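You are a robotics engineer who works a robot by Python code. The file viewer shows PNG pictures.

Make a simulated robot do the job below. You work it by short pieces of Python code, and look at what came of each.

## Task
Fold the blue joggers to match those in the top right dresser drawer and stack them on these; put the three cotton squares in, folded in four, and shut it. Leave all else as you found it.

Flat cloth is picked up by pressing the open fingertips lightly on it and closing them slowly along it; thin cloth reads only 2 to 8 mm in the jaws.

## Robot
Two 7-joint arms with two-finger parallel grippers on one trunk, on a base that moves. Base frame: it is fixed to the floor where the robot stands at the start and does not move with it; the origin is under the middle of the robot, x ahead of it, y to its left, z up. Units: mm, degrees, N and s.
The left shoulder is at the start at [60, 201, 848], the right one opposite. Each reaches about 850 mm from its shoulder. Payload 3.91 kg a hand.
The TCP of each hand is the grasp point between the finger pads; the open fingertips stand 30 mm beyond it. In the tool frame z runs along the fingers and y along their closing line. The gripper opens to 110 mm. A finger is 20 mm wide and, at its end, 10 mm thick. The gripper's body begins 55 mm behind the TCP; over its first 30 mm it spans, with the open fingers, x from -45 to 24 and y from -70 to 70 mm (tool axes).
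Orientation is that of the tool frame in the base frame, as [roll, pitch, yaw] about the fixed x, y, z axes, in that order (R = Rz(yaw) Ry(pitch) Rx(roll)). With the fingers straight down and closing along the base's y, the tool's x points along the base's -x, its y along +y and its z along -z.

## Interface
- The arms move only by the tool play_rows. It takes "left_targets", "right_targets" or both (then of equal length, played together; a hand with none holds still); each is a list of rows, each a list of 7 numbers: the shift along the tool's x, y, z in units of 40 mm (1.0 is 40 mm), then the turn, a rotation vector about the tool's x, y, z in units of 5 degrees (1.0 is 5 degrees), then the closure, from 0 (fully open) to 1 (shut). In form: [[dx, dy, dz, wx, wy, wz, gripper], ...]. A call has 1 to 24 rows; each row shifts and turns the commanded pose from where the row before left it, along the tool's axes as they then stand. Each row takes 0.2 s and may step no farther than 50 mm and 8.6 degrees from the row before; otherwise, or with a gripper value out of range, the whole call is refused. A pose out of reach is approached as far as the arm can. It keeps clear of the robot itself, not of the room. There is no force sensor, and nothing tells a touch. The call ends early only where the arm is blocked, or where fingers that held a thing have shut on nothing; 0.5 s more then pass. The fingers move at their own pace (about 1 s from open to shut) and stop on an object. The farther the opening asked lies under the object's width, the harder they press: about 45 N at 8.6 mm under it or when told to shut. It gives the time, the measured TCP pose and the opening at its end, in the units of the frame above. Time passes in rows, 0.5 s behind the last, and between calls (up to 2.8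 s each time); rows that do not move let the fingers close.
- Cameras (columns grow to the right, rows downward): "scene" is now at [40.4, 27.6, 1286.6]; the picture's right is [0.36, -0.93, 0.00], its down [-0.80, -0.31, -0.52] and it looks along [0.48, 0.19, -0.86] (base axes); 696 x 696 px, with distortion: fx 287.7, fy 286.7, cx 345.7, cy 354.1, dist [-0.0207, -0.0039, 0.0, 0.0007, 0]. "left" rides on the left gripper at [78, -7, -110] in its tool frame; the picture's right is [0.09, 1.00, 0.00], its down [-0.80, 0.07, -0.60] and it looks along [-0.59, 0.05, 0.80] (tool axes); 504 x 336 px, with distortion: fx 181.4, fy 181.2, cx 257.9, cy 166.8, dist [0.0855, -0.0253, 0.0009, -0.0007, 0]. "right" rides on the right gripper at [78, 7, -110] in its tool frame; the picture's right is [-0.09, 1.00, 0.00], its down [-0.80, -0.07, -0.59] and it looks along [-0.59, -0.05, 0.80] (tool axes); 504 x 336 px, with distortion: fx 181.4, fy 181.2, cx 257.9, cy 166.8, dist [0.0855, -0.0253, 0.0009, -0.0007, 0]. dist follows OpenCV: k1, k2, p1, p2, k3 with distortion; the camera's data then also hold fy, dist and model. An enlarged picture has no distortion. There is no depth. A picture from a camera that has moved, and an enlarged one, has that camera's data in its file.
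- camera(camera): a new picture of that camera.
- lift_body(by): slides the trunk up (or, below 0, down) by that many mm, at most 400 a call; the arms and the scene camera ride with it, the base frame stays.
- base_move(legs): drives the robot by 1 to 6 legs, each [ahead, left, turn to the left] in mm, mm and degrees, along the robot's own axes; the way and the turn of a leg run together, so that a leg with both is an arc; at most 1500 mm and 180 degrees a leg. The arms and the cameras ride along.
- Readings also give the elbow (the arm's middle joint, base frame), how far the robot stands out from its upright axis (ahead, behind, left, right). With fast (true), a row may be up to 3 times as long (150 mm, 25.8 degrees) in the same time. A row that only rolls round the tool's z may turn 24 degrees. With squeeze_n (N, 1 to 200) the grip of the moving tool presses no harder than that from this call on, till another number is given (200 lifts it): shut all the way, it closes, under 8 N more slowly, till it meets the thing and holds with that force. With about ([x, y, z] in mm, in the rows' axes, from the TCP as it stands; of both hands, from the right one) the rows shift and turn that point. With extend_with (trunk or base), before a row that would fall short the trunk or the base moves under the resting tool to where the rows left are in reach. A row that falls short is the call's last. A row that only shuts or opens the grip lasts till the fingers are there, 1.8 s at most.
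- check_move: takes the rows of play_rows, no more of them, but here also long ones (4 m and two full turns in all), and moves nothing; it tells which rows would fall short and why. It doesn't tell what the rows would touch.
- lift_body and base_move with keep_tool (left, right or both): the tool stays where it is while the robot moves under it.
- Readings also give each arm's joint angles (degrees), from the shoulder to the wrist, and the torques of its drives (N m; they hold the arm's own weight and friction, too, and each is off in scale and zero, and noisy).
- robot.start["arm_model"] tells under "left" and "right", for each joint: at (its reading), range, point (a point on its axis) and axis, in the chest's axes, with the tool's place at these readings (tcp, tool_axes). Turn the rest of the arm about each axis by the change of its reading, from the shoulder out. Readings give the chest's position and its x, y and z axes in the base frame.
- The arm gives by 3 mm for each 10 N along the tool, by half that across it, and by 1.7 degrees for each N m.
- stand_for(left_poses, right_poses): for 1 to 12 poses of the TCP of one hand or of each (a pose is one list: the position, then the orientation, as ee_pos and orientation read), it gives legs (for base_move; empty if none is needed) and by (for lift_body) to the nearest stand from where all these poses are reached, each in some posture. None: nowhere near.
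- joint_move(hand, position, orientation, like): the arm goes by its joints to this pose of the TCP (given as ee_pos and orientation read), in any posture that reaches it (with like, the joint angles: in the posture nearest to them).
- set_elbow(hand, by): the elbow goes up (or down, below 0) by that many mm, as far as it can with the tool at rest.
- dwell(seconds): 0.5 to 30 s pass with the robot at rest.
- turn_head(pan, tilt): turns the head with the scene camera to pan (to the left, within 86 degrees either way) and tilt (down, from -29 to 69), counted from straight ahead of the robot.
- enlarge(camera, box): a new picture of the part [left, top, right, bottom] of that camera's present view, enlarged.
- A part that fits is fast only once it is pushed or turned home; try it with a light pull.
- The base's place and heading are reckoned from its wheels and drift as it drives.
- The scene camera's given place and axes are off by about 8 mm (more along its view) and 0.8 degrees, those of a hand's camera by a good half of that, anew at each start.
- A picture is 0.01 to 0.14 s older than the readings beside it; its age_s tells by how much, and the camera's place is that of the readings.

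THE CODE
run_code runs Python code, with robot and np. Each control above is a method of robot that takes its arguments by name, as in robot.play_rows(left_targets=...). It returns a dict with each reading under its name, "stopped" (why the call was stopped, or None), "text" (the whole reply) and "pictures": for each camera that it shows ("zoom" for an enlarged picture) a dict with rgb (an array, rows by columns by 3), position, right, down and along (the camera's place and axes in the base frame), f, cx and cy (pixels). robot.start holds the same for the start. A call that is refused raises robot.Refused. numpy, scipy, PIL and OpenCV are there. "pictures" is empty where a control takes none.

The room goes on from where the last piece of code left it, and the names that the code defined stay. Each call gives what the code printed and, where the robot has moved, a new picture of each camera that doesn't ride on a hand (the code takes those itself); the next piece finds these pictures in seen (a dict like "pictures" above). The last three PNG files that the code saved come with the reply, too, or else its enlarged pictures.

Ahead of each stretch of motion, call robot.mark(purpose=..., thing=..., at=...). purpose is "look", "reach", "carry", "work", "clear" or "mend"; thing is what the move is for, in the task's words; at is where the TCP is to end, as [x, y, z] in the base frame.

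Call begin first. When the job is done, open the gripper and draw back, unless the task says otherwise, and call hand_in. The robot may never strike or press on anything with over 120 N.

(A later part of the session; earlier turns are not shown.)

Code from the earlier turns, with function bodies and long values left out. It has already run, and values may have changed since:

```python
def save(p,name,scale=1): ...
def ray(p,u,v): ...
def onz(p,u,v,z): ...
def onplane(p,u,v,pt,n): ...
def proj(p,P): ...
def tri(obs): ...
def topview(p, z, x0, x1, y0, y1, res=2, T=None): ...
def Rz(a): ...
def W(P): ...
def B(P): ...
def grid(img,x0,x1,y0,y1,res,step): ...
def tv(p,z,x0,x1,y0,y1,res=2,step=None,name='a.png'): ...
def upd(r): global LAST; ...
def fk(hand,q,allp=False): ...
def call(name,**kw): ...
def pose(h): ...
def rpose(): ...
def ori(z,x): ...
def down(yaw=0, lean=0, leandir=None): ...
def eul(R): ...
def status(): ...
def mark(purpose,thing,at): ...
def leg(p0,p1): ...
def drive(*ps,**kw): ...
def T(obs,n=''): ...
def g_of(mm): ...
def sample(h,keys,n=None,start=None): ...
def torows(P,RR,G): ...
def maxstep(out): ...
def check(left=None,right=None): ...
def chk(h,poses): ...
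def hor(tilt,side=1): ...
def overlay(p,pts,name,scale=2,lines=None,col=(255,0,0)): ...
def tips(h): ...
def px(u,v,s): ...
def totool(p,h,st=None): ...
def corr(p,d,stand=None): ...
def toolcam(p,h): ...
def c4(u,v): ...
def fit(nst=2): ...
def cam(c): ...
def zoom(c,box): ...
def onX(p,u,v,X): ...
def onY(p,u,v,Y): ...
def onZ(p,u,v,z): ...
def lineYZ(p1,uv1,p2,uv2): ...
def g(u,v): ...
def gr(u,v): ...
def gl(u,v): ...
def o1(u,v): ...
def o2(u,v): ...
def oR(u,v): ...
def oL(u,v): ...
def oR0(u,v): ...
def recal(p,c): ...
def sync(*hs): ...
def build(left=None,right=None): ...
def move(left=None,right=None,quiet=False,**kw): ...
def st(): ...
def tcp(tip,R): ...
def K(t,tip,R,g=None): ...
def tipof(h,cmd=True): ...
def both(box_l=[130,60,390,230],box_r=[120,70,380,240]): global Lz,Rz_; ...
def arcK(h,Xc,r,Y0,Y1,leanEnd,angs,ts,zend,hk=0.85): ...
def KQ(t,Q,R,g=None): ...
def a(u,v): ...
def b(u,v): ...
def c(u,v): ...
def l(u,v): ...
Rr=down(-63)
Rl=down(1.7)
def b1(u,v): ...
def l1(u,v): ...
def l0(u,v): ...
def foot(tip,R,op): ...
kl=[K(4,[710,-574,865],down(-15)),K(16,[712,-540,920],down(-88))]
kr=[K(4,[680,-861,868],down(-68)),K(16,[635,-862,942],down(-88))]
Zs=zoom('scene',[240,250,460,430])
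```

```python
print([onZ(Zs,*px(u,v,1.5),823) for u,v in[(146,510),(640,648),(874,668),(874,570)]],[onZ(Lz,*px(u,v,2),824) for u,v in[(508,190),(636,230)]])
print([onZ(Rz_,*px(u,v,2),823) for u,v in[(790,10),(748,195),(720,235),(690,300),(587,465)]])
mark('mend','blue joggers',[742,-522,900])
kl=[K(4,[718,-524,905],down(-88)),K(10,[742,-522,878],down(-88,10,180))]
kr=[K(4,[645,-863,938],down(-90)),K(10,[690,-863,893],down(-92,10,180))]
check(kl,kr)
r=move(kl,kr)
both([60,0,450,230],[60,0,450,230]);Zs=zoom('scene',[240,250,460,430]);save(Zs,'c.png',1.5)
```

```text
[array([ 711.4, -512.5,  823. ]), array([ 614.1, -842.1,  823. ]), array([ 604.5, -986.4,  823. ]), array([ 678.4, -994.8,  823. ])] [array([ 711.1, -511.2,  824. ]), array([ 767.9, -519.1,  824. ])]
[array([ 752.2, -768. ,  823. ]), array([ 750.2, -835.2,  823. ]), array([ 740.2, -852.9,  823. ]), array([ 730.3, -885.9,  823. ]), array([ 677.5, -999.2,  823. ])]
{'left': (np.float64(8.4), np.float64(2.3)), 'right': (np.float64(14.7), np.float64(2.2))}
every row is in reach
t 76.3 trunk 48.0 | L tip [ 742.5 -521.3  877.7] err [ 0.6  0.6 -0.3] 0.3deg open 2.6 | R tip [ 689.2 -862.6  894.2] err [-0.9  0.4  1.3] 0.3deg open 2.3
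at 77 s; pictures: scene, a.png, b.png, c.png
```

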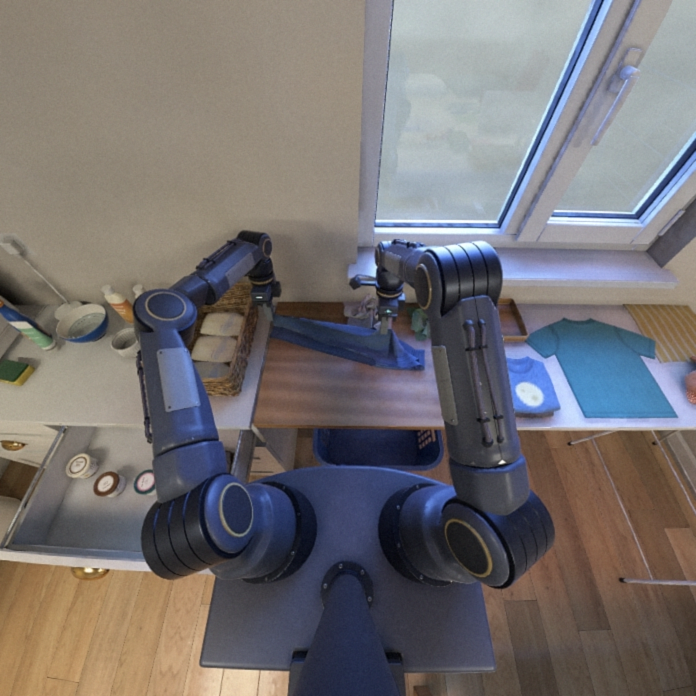

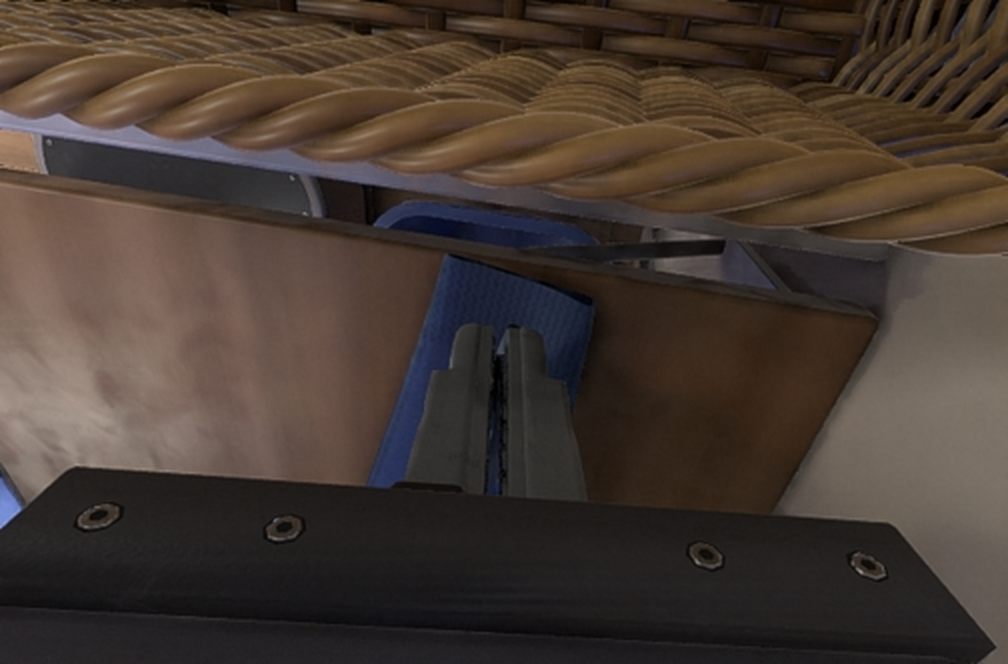

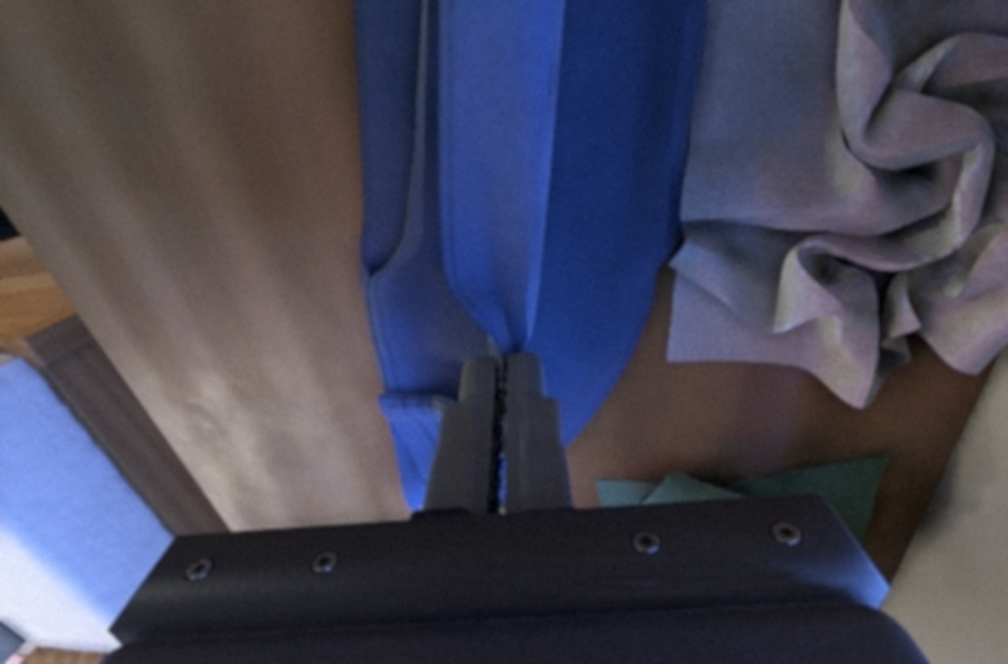

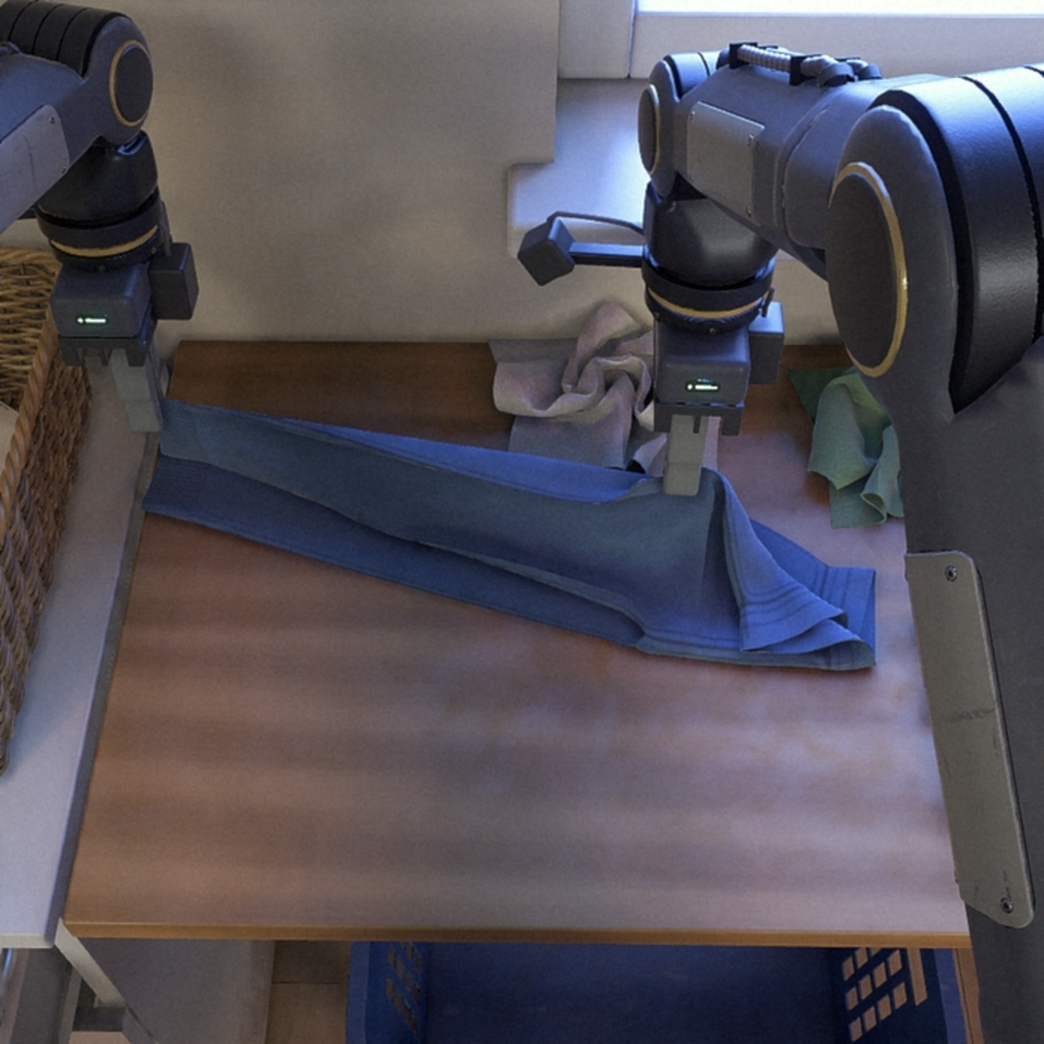

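```python
mark('mend','blue joggers',[753,-521,858])
kl=[K(6,[753,-521,829],down(-88,12,180))]
kr=[K(3,[708,-862,860],down(-97,12,180)),K(6,[718,-862,831],down(-100,14,180))]
r=move(kl,kr)
kl=[K(3,[762,-521,831],down(-88,8,180),26),K(7,[780,-523,836],down(-88,4,180),26),K(12,[765,-540,890],down(-88),26)]
kr=[K(3,[729,-862,833],down(-100,6,180),26),K(7,[752,-860,835],down(-95,9,0),26),K(12,[725,-865,885],down(-92,6,0),26)]
check(kl,kr)
r=move(kl,kr)
both([60,0,450,230],[60,0,450,230]);Zs=zoom('scene',[240,250,460,430]);save(Zs,'c.png',1.5)
```

```text
t 78.5 trunk 48.0 | L tip [ 754.  -519.6  828.6] err [ 0.9  1.3 -0.3] 0.2deg open 2.6 | R tip [ 717.  -861.6  832.5] err [-1.   0.3  1.5] 0.2deg open 2.3 
{'left': (np.float64(16.1), np.float64(1.5)), 'right': (np.float64(15.7), np.float64(4.8))}
every row is in reach
t 81.4 trunk 48.0 | L tip [ 765.6 -539.4  889.6] err [ 0.7  0.5 -0.4] 0.3deg open 25.7 | R tip [ 723.9 -865.1  886.3] err [-1.2 -0.2  1.3] 0.4deg open 26.0
at 81 s; pictures: scene, a.png, b.png, c.png
```

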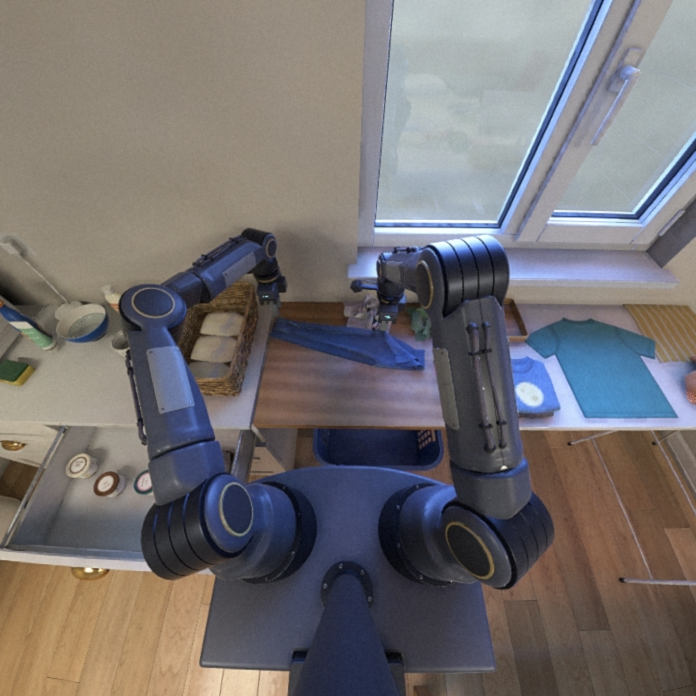

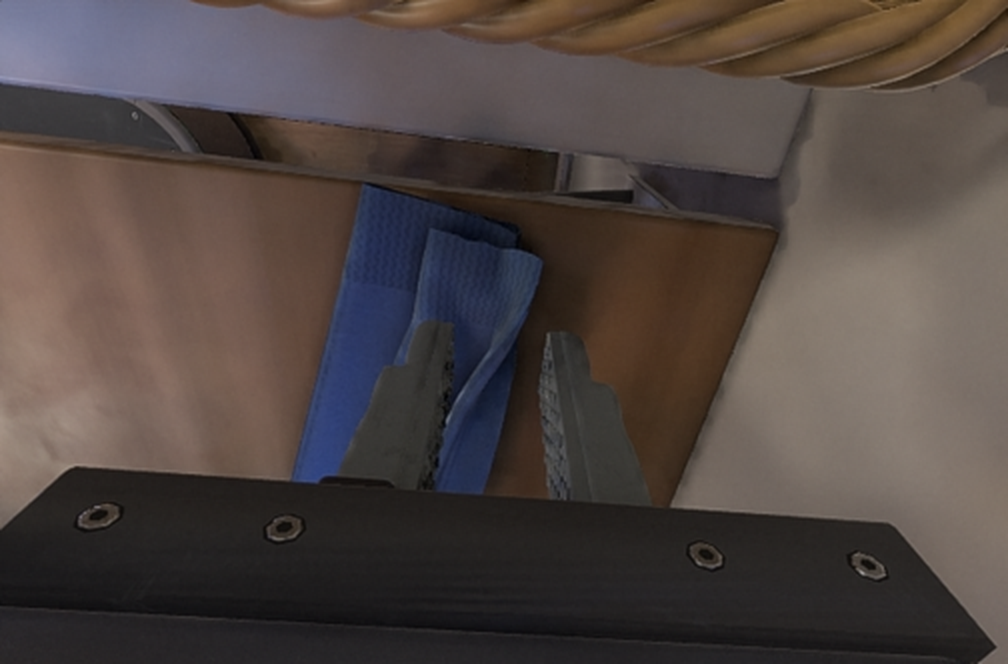

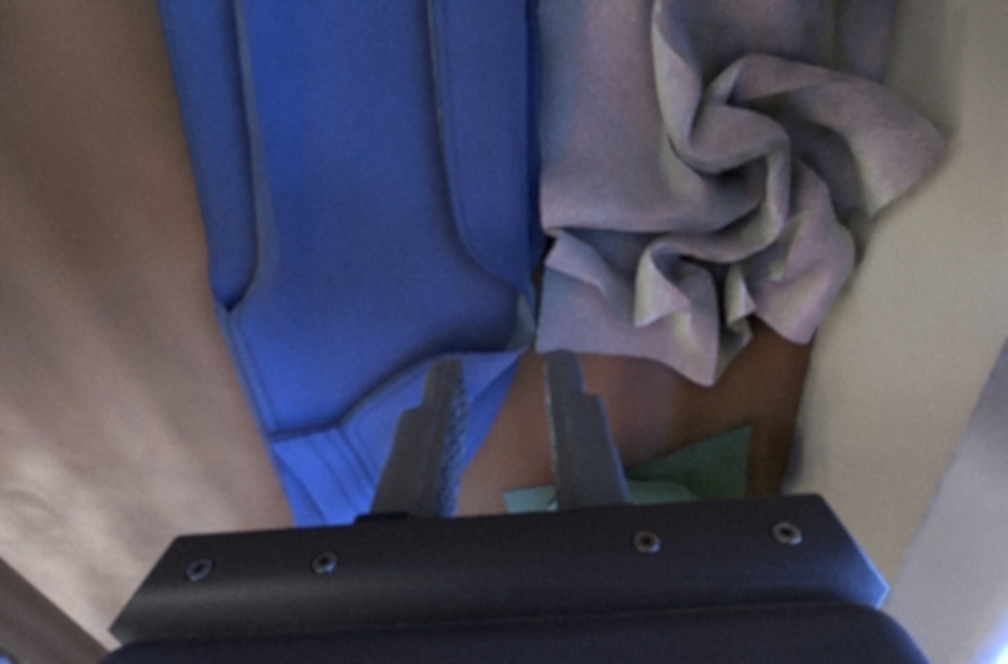

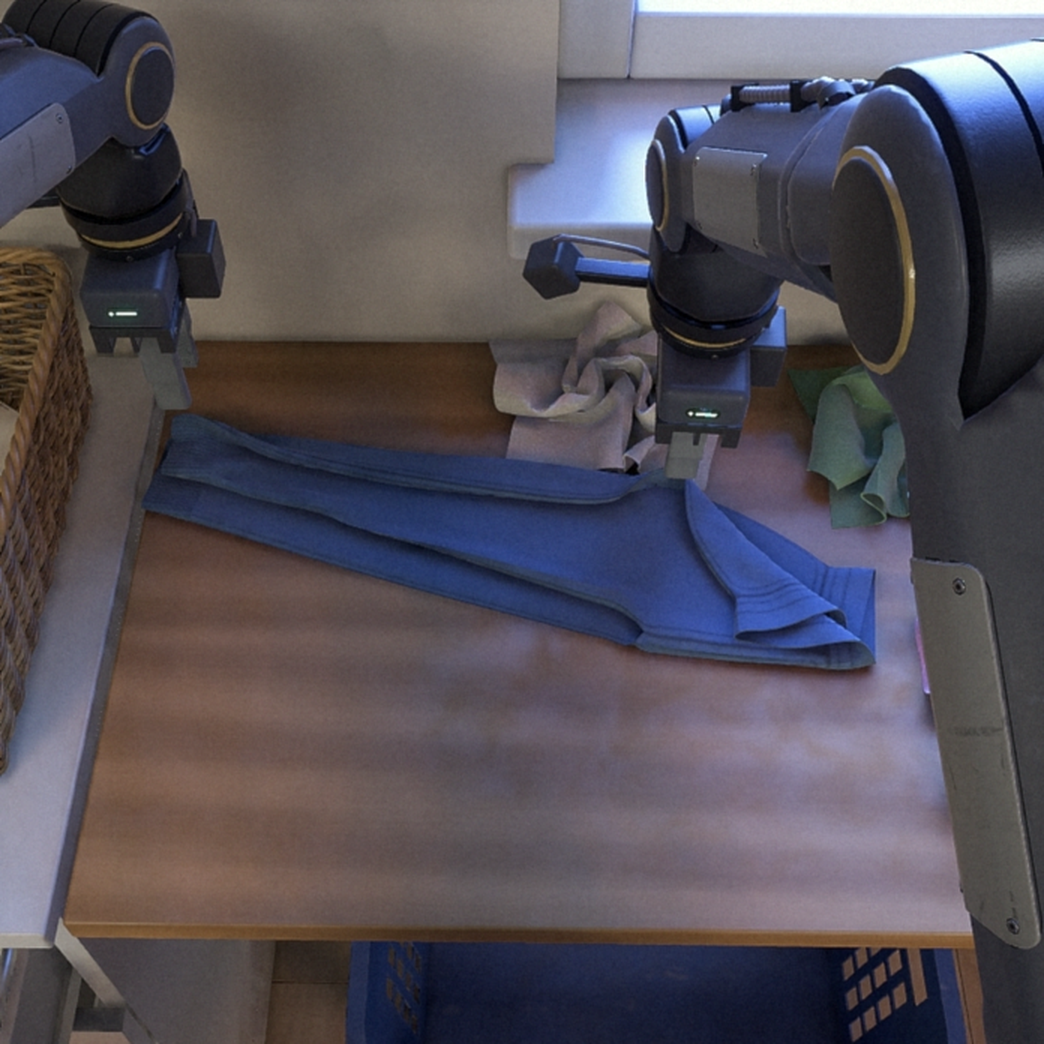

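```python
Za=zoom('scene',[325,290,441,406]);save(Za,'a.png',1.5)
Zb=zoom('right',[150,0,330,170]);save(Zb,'b.png',2)
Zl=zoom('left',[200,55,320,165]);save(Zl,'c.png',2)
Zc=zoom('scene',[250,280,366,396])
```

```text
at 81 s; pictures: a.png, b.png, c.png
```

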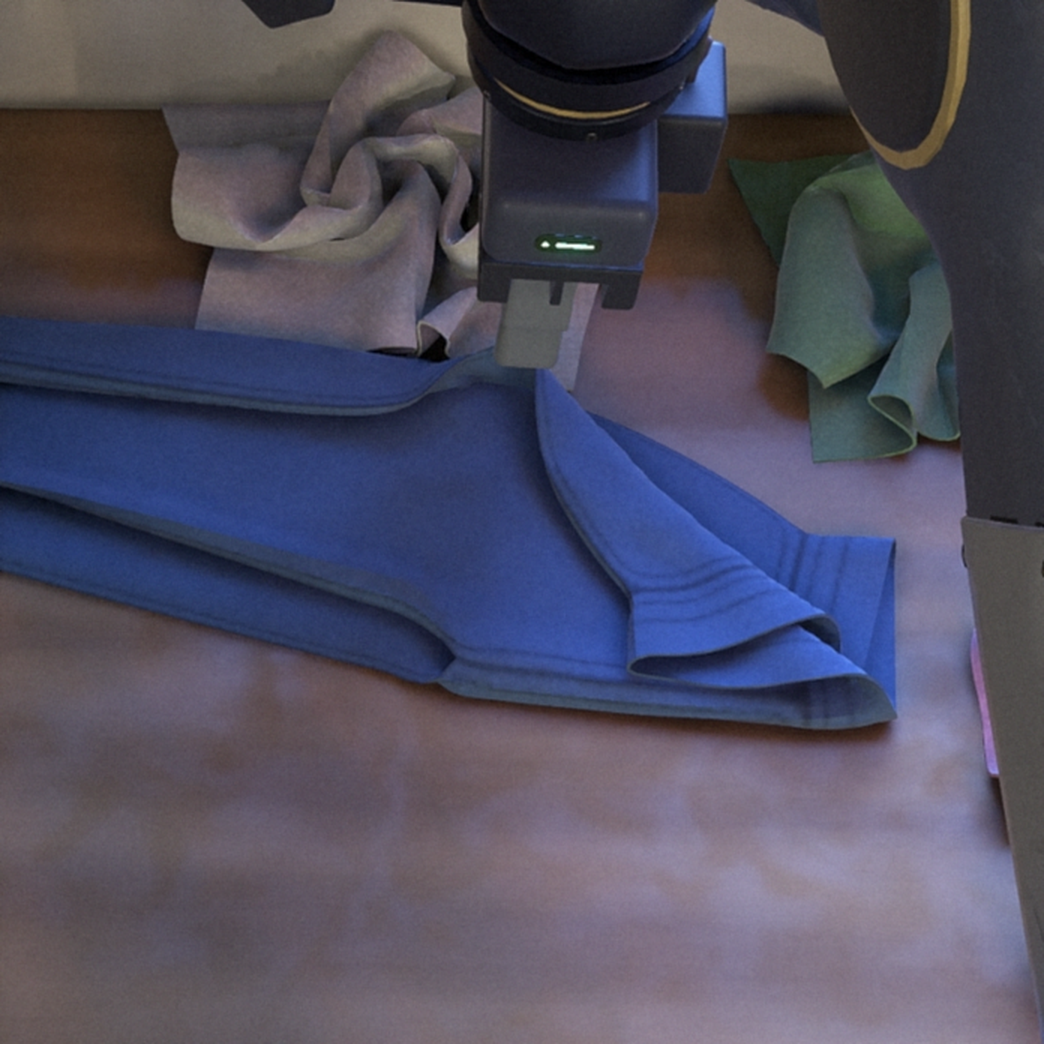

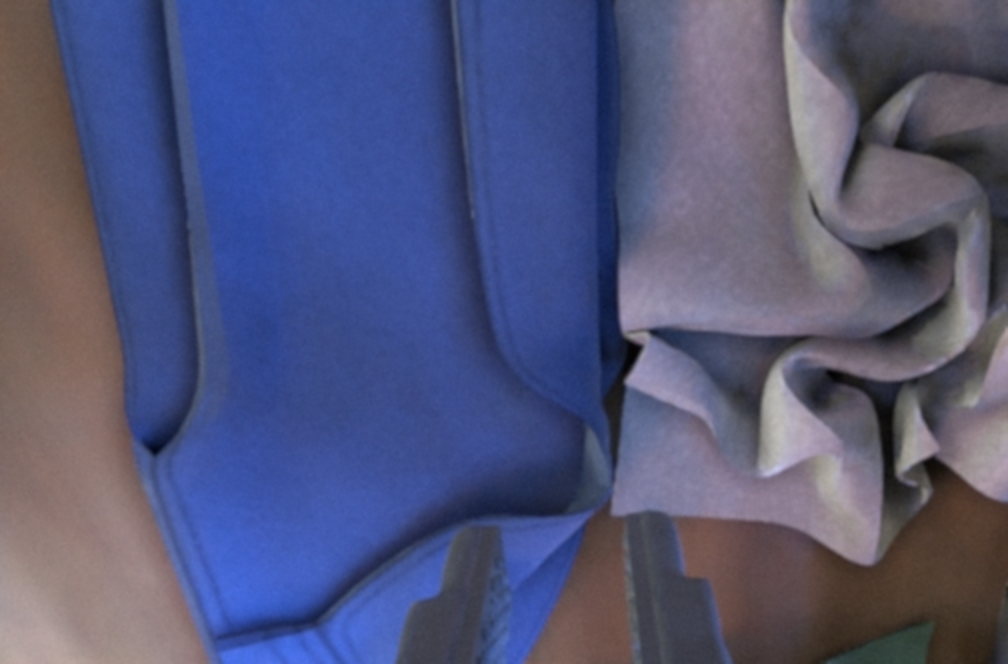

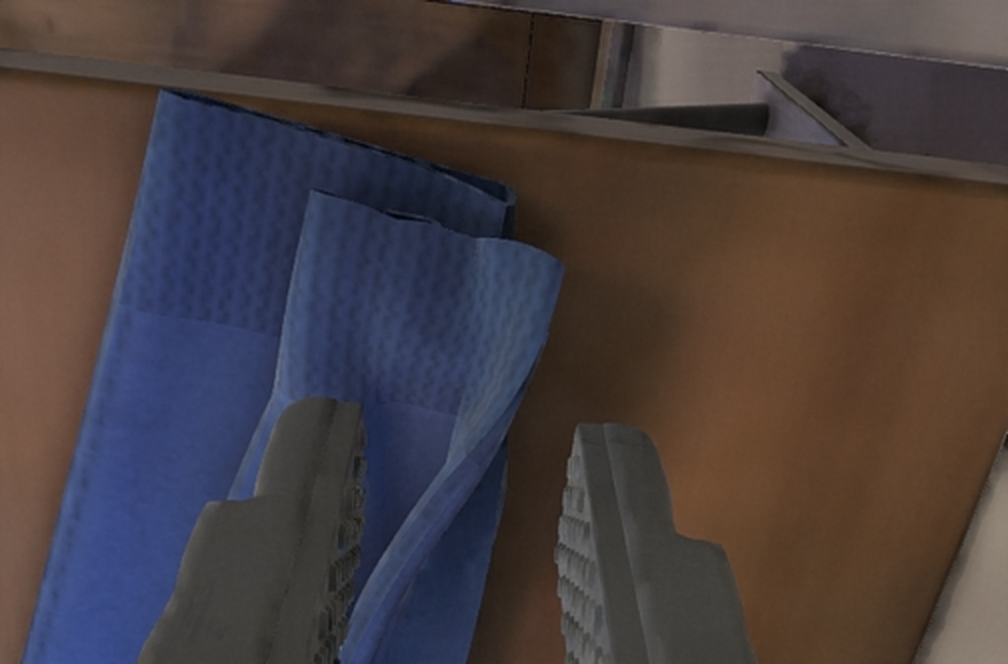

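```python
T([a(403,405),b(508,358)],'notch out')
T([a(448,364),b(584,418)],'notch in')
T([a(456,657),b(157,455)],'crotch')
T([a(630,597),b(325,624)],'band')
T([a(631,668),b(216,638)],'Wc')
T([a(574,390),b(612,513)],'grey corner')
print([onZ(Zb,*px(u,v,2),832) for u,v in[(452,0),(470,210),(600,210),(190,210)]])
save(Zc,'a.png',1.5)
for z in(826,835,845): print(z,onZ(Zl,*px(563,263,2),z),onZ(Zl,*px(312,190,2),z))
print(onZ(Zl,*px(161,90,2),823),onZ(Zl,*px(515,195,2),823))
```

```text
notch out [ 717.6 -829.2  842.9] [2.6 2.6]
notch in [ 733.2 -845.   847.5] [3.1 3.1]
crotch [ 621.8 -844.   831.1] [0.1 0.1]
band [ 646.7 -902.8  832.5] [0.5 0.5]
Wc [ 615.6 -899.7  836.8] [0.7 0.7]
grey corner [ 740.9 -888.7  821.8] [0.6 0.6]
[array([ 720.1, -765.1,  832. ]), array([ 715.6, -801.2,  832. ]), array([ 745.4, -805.7,  832. ]), array([ 654.5, -792. ,  832. ])]
826 [ 779.8 -528.3  826. ] [ 736.9 -522.3  826. ]
835 [ 778.9 -525.8  835. ] [ 738. -520.  835.]
845 [ 777.9 -523.   845. ] [ 739.2 -517.5  845. ]
[ 712.1 -511.2  823. ] [ 770.3 -519.3  823. ]
at 81 s; pictures: a.png
```

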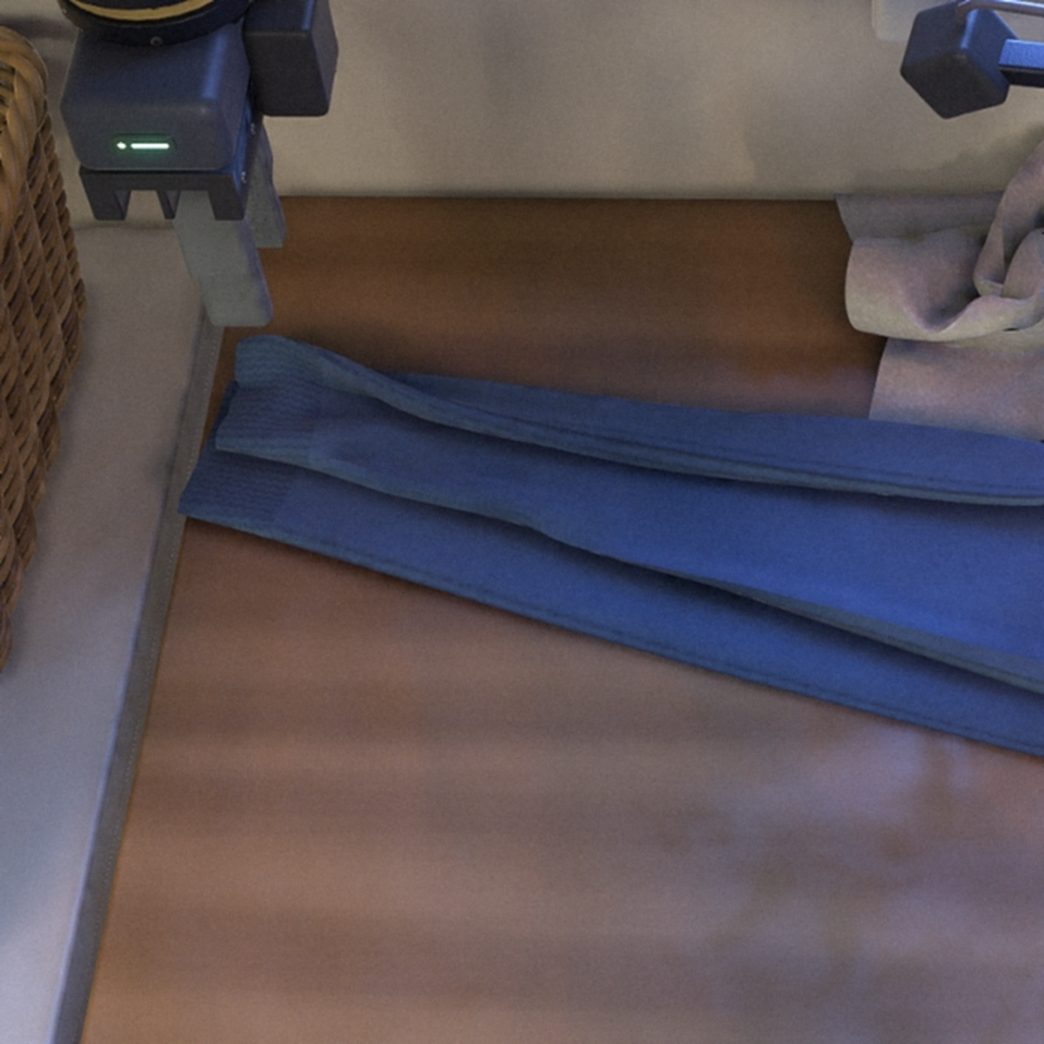

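```python
mark('mend','blue joggers',[745,-818,860])
Rr=down(-90,10,0);Rl=down(-92)
kl=[K(4,[771,-532,855],Rl,28),K(8,[771,-532,828.5],Rl,28)]
kr=[K(4,[722,-822,866],Rr,52),K(8,[727,-818,835.5],Rr,52)]
check(kl,kr)
r=move(kl,kr)
both([170,70,350,200],[150,60,350,200])
```

```text
{'left': (np.float64(10.8), np.float64(1.3)), 'right': (np.float64(14.8), np.float64(1.5))}
every row is in reach
t 83.4 trunk 48.0 | L tip [ 771.8 -530.6  828.5] err [0.8 1.4 0. ] 0.2deg open 28.6 | R tip [ 725.6 -818.1  836.5] err [-1.5  0.   1. ] 0.2deg open 52.0
at 83 s; pictures: scene, a.png, b.png
```

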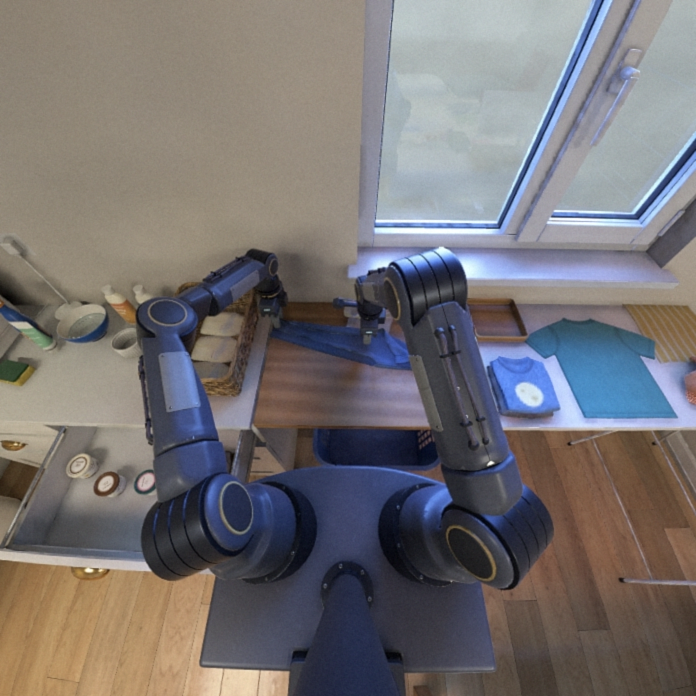

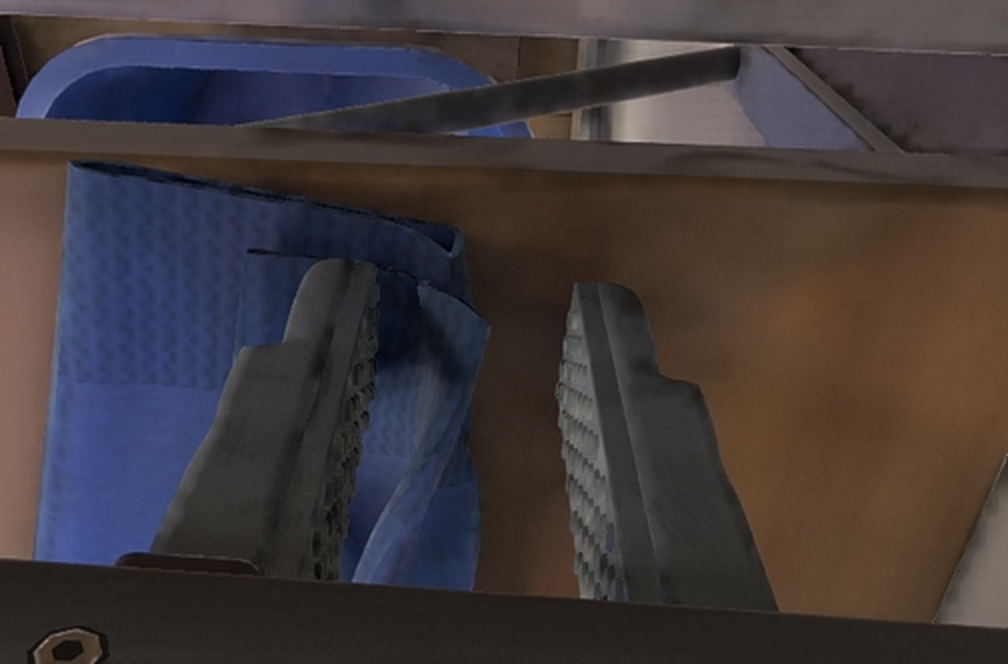

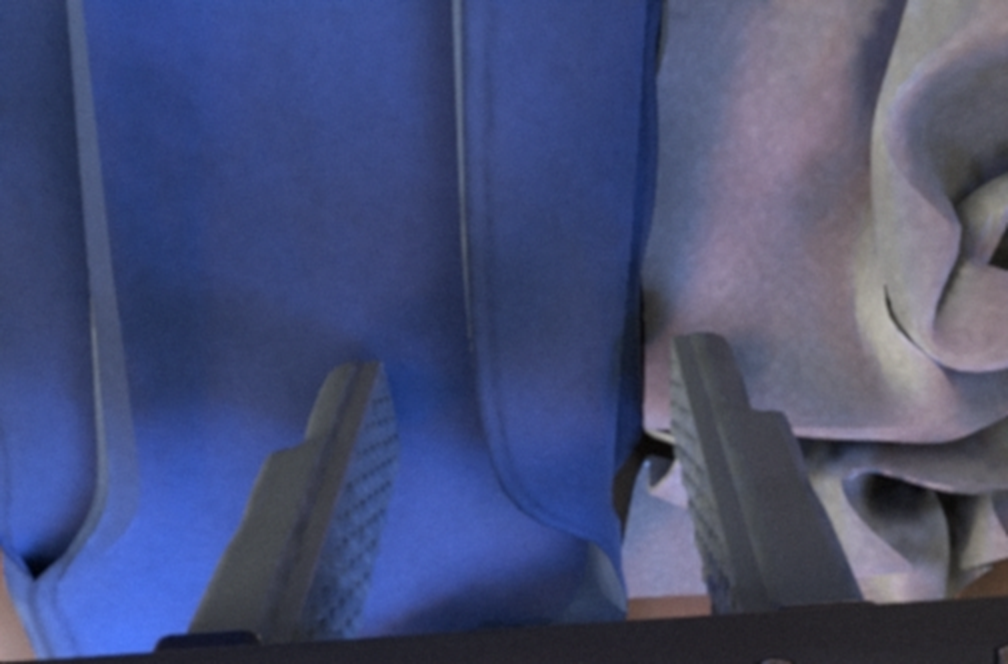

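```python
kl=[K(4,[766,-532,828.5],Rl,9),K(5,[766,-532,828.5],Rl,0),K(6,[766,-532,828.3],Rl,0)]
kr=[K(2,[728,-820,834.5],Rr,34),K(5,[738,-820,831],Rr,8),K(6,[740,-820,830.5],Rr,0)]
r=move(kl,kr)
both([170,70,350,200],[150,60,350,200])
```

```text
t 85.5 trunk 48.0 | L tip [ 766.6 -531.1  828.3] err [0.6 1.1 0. ] 0.2deg open 2.6 | R tip [ 738.7 -820.1  832. ] err [-1.2 -0.   1.6] 0.3deg open 3.1
at 86 s; pictures: scene, a.png, b.png
```

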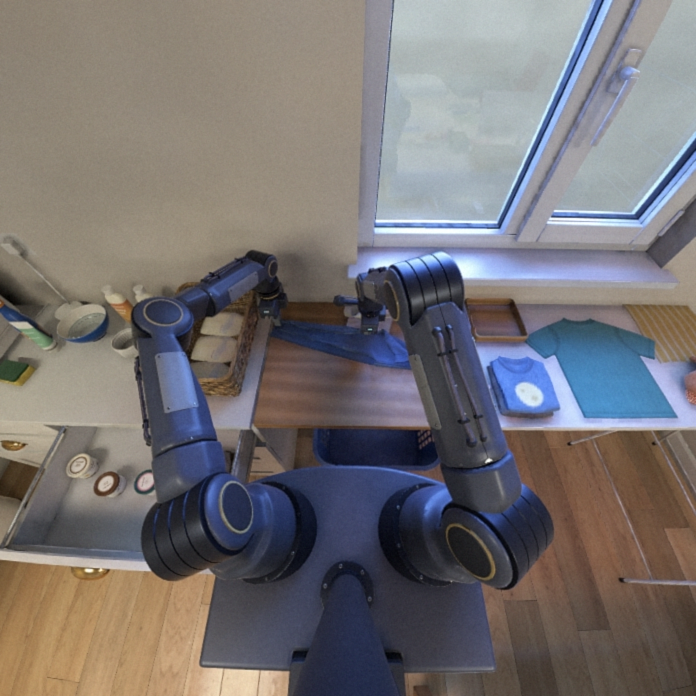

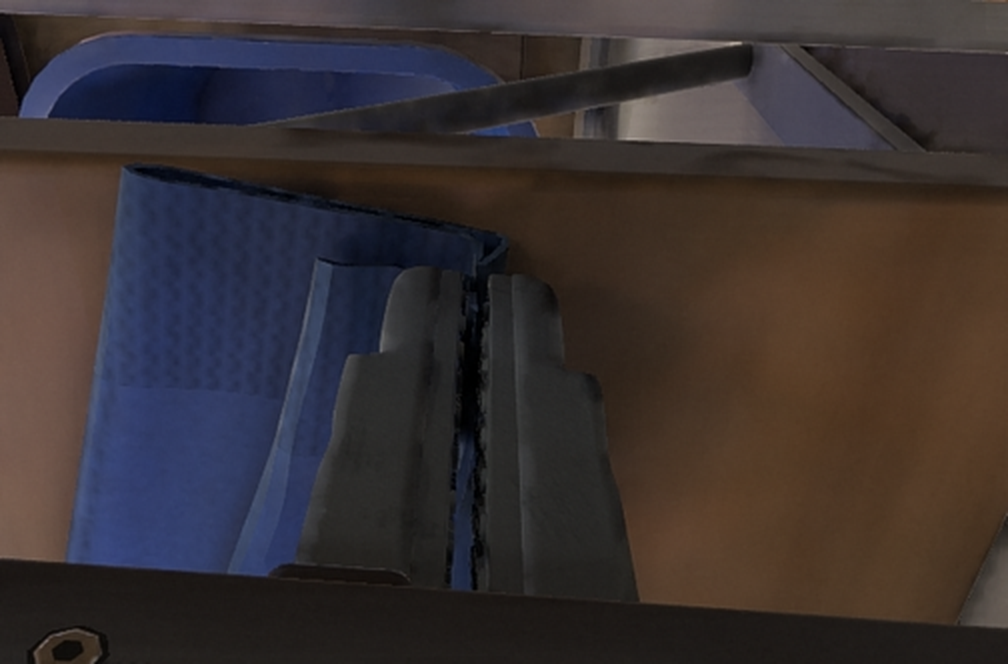

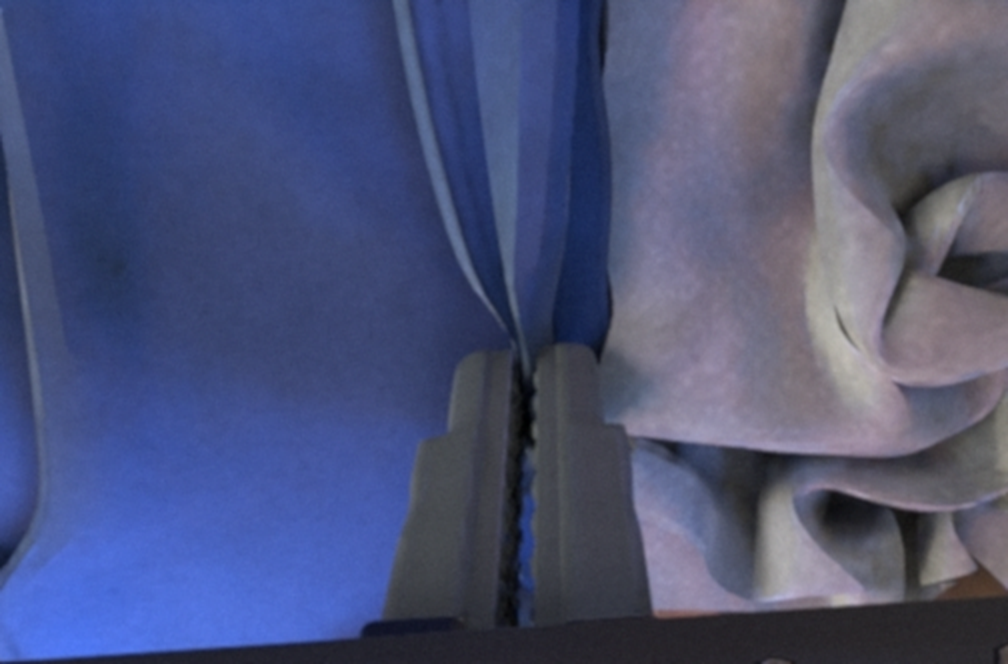

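```python
mark('mend','blue joggers',[592,-822,965])
kl=[K(3,[758,-533,856],down(-92)),K(7,[718,-536,902],down(-96)),K(12,[655,-540,925],down(-100))]
kr=[K(3,[722,-820,862],down(-91,9,0)),K(7,[668,-821,912],down(-95,6,0)),K(12,[592,-822,937],down(-98))]
check(kl,kr)
r=move(kl,kr)
both([60,0,450,230],[60,0,450,230]);Zs=zoom('scene',[240,250,460,430]);save(Zs,'c.png',1.5)
```

```text
{'left': (np.float64(17.0), np.float64(1.3)), 'right': (np.float64(19.8), np.float64(1.6))}
every row is in reach
t 88.6 trunk 48.0 | L tip [ 655.4 -539.8  925.1] err [0.4 0.1 0.1] 0.1deg open 2.6 | R tip [ 590.8 -821.6  938.2] err [-1.2  0.4  1.2] 0.1deg open 3.1
at 89 s; pictures: scene, a.png, b.png, c.png
```

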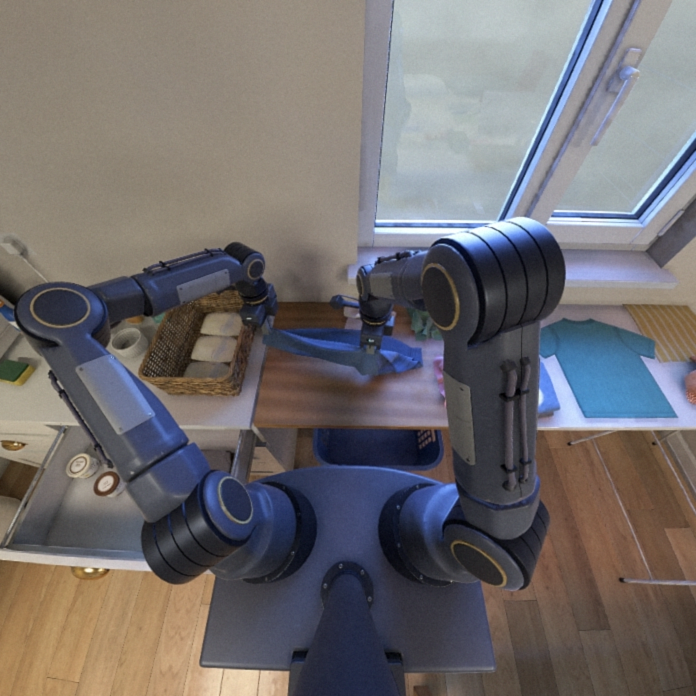

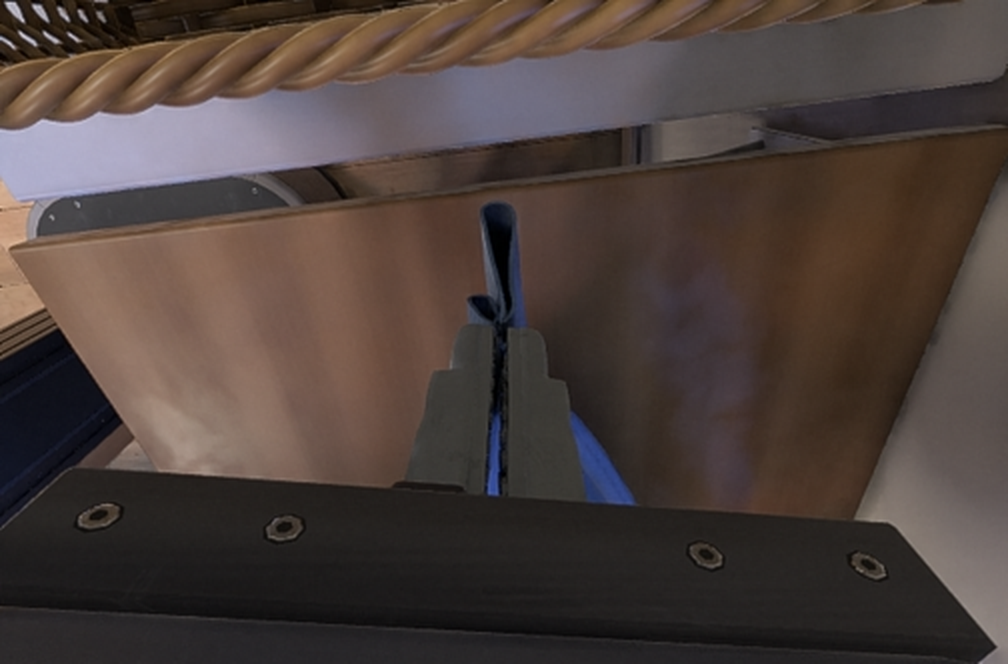

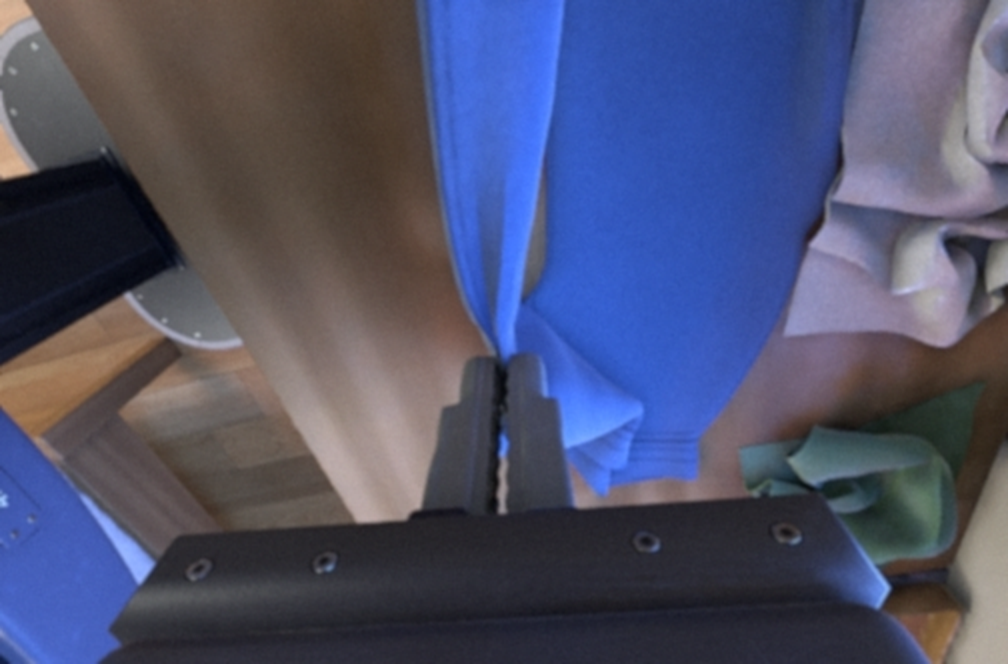

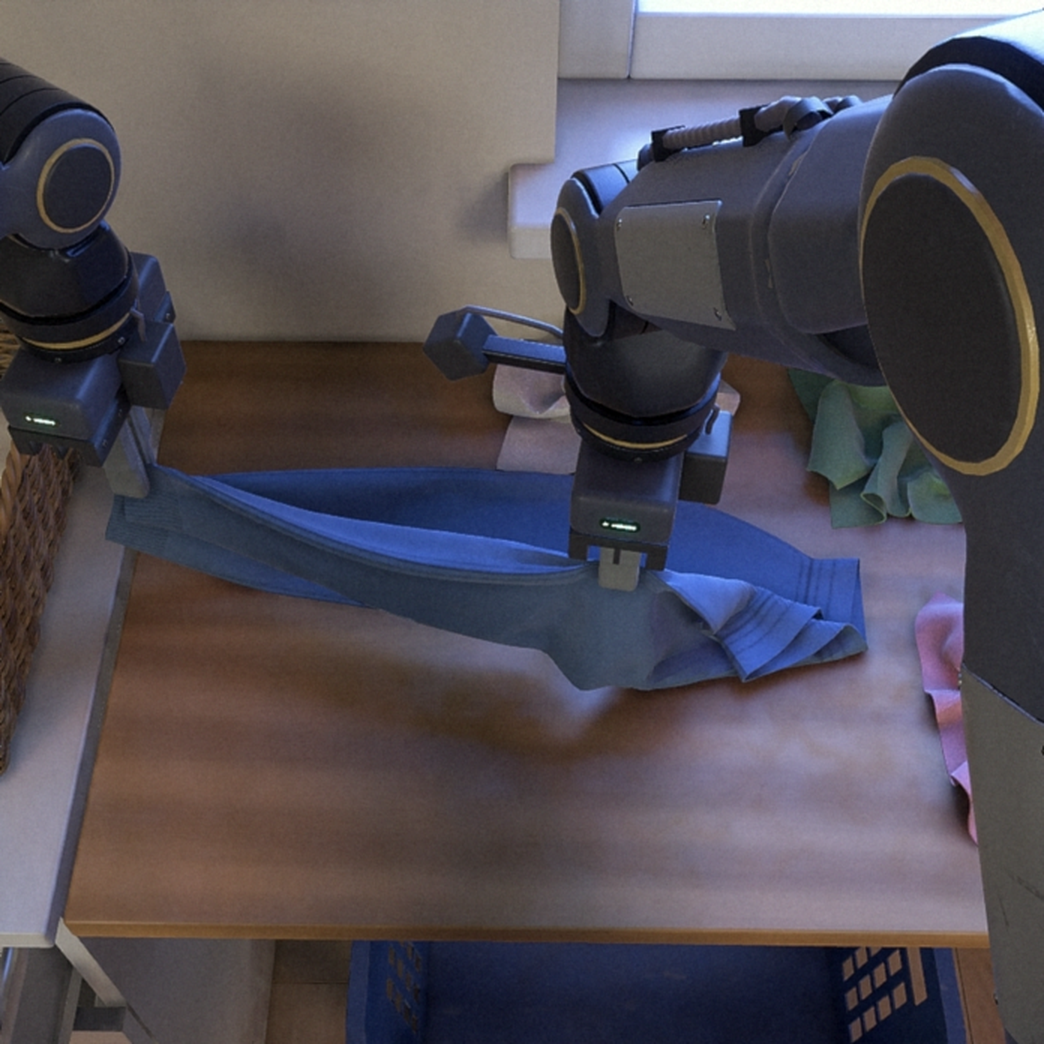

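```python
print('bottom far edge',[onZ(Rz_,*px(u,v,2),823) for u,v in[(858,0),(842,140),(812,232),(760,350),(697,478)]])
print('crotch',onZ(Rz_,*px(525,298,2),828),'waist c',onZ(Zs,*px(866,651,1.5),824),'waist far',onZ(Zs,*px(860,559,1.5),823))
mark('mend','blue joggers',[715,-822,860])
kl=[K(5,[690,-538,903],down(-96)),K(11,[722,-535,862],down(-92,6,180))]
kr=[K(5,[645,-822,918],down(-94,6,180)),K(11,[690,-823,868],down(-90,15,180))]
check(kl,kr)
r=move(kl,kr)
both([60,0,450,230],[60,0,450,230]);Zs=zoom('scene',[240,250,460,430]);save(Zs,'c.png',1.5)
```

```text
bottom far edge [array([ 746.6, -753.3,  823. ]), array([ 747.7, -801.6,  823. ]), array([ 739.4, -839.5,  823. ]), array([ 718.4, -899.9,  823. ]), array([ 682.1, -990.5,  823. ])]
crotch [ 595.5 -837.1  828. ] waist c [ 616.1 -982.6  824. ] waist far [ 686.9 -986.7  823. ]
{'left': (np.float64(11.1), np.float64(1.5)), 'right': (np.float64(14.6), np.float64(2.0))}
every row is in reach
t 91.5 trunk 48.0 | L tip [ 722.3 -535.1  862.3] err [ 0.3 -0.   0.3] 0.2deg open 2.6 | R tip [ 688.2 -822.8  869.3] err [-1.9  0.1  1.3] 0.3deg open 3.1
at 92 s; pictures: scene, a.png, b.png, c.png
```

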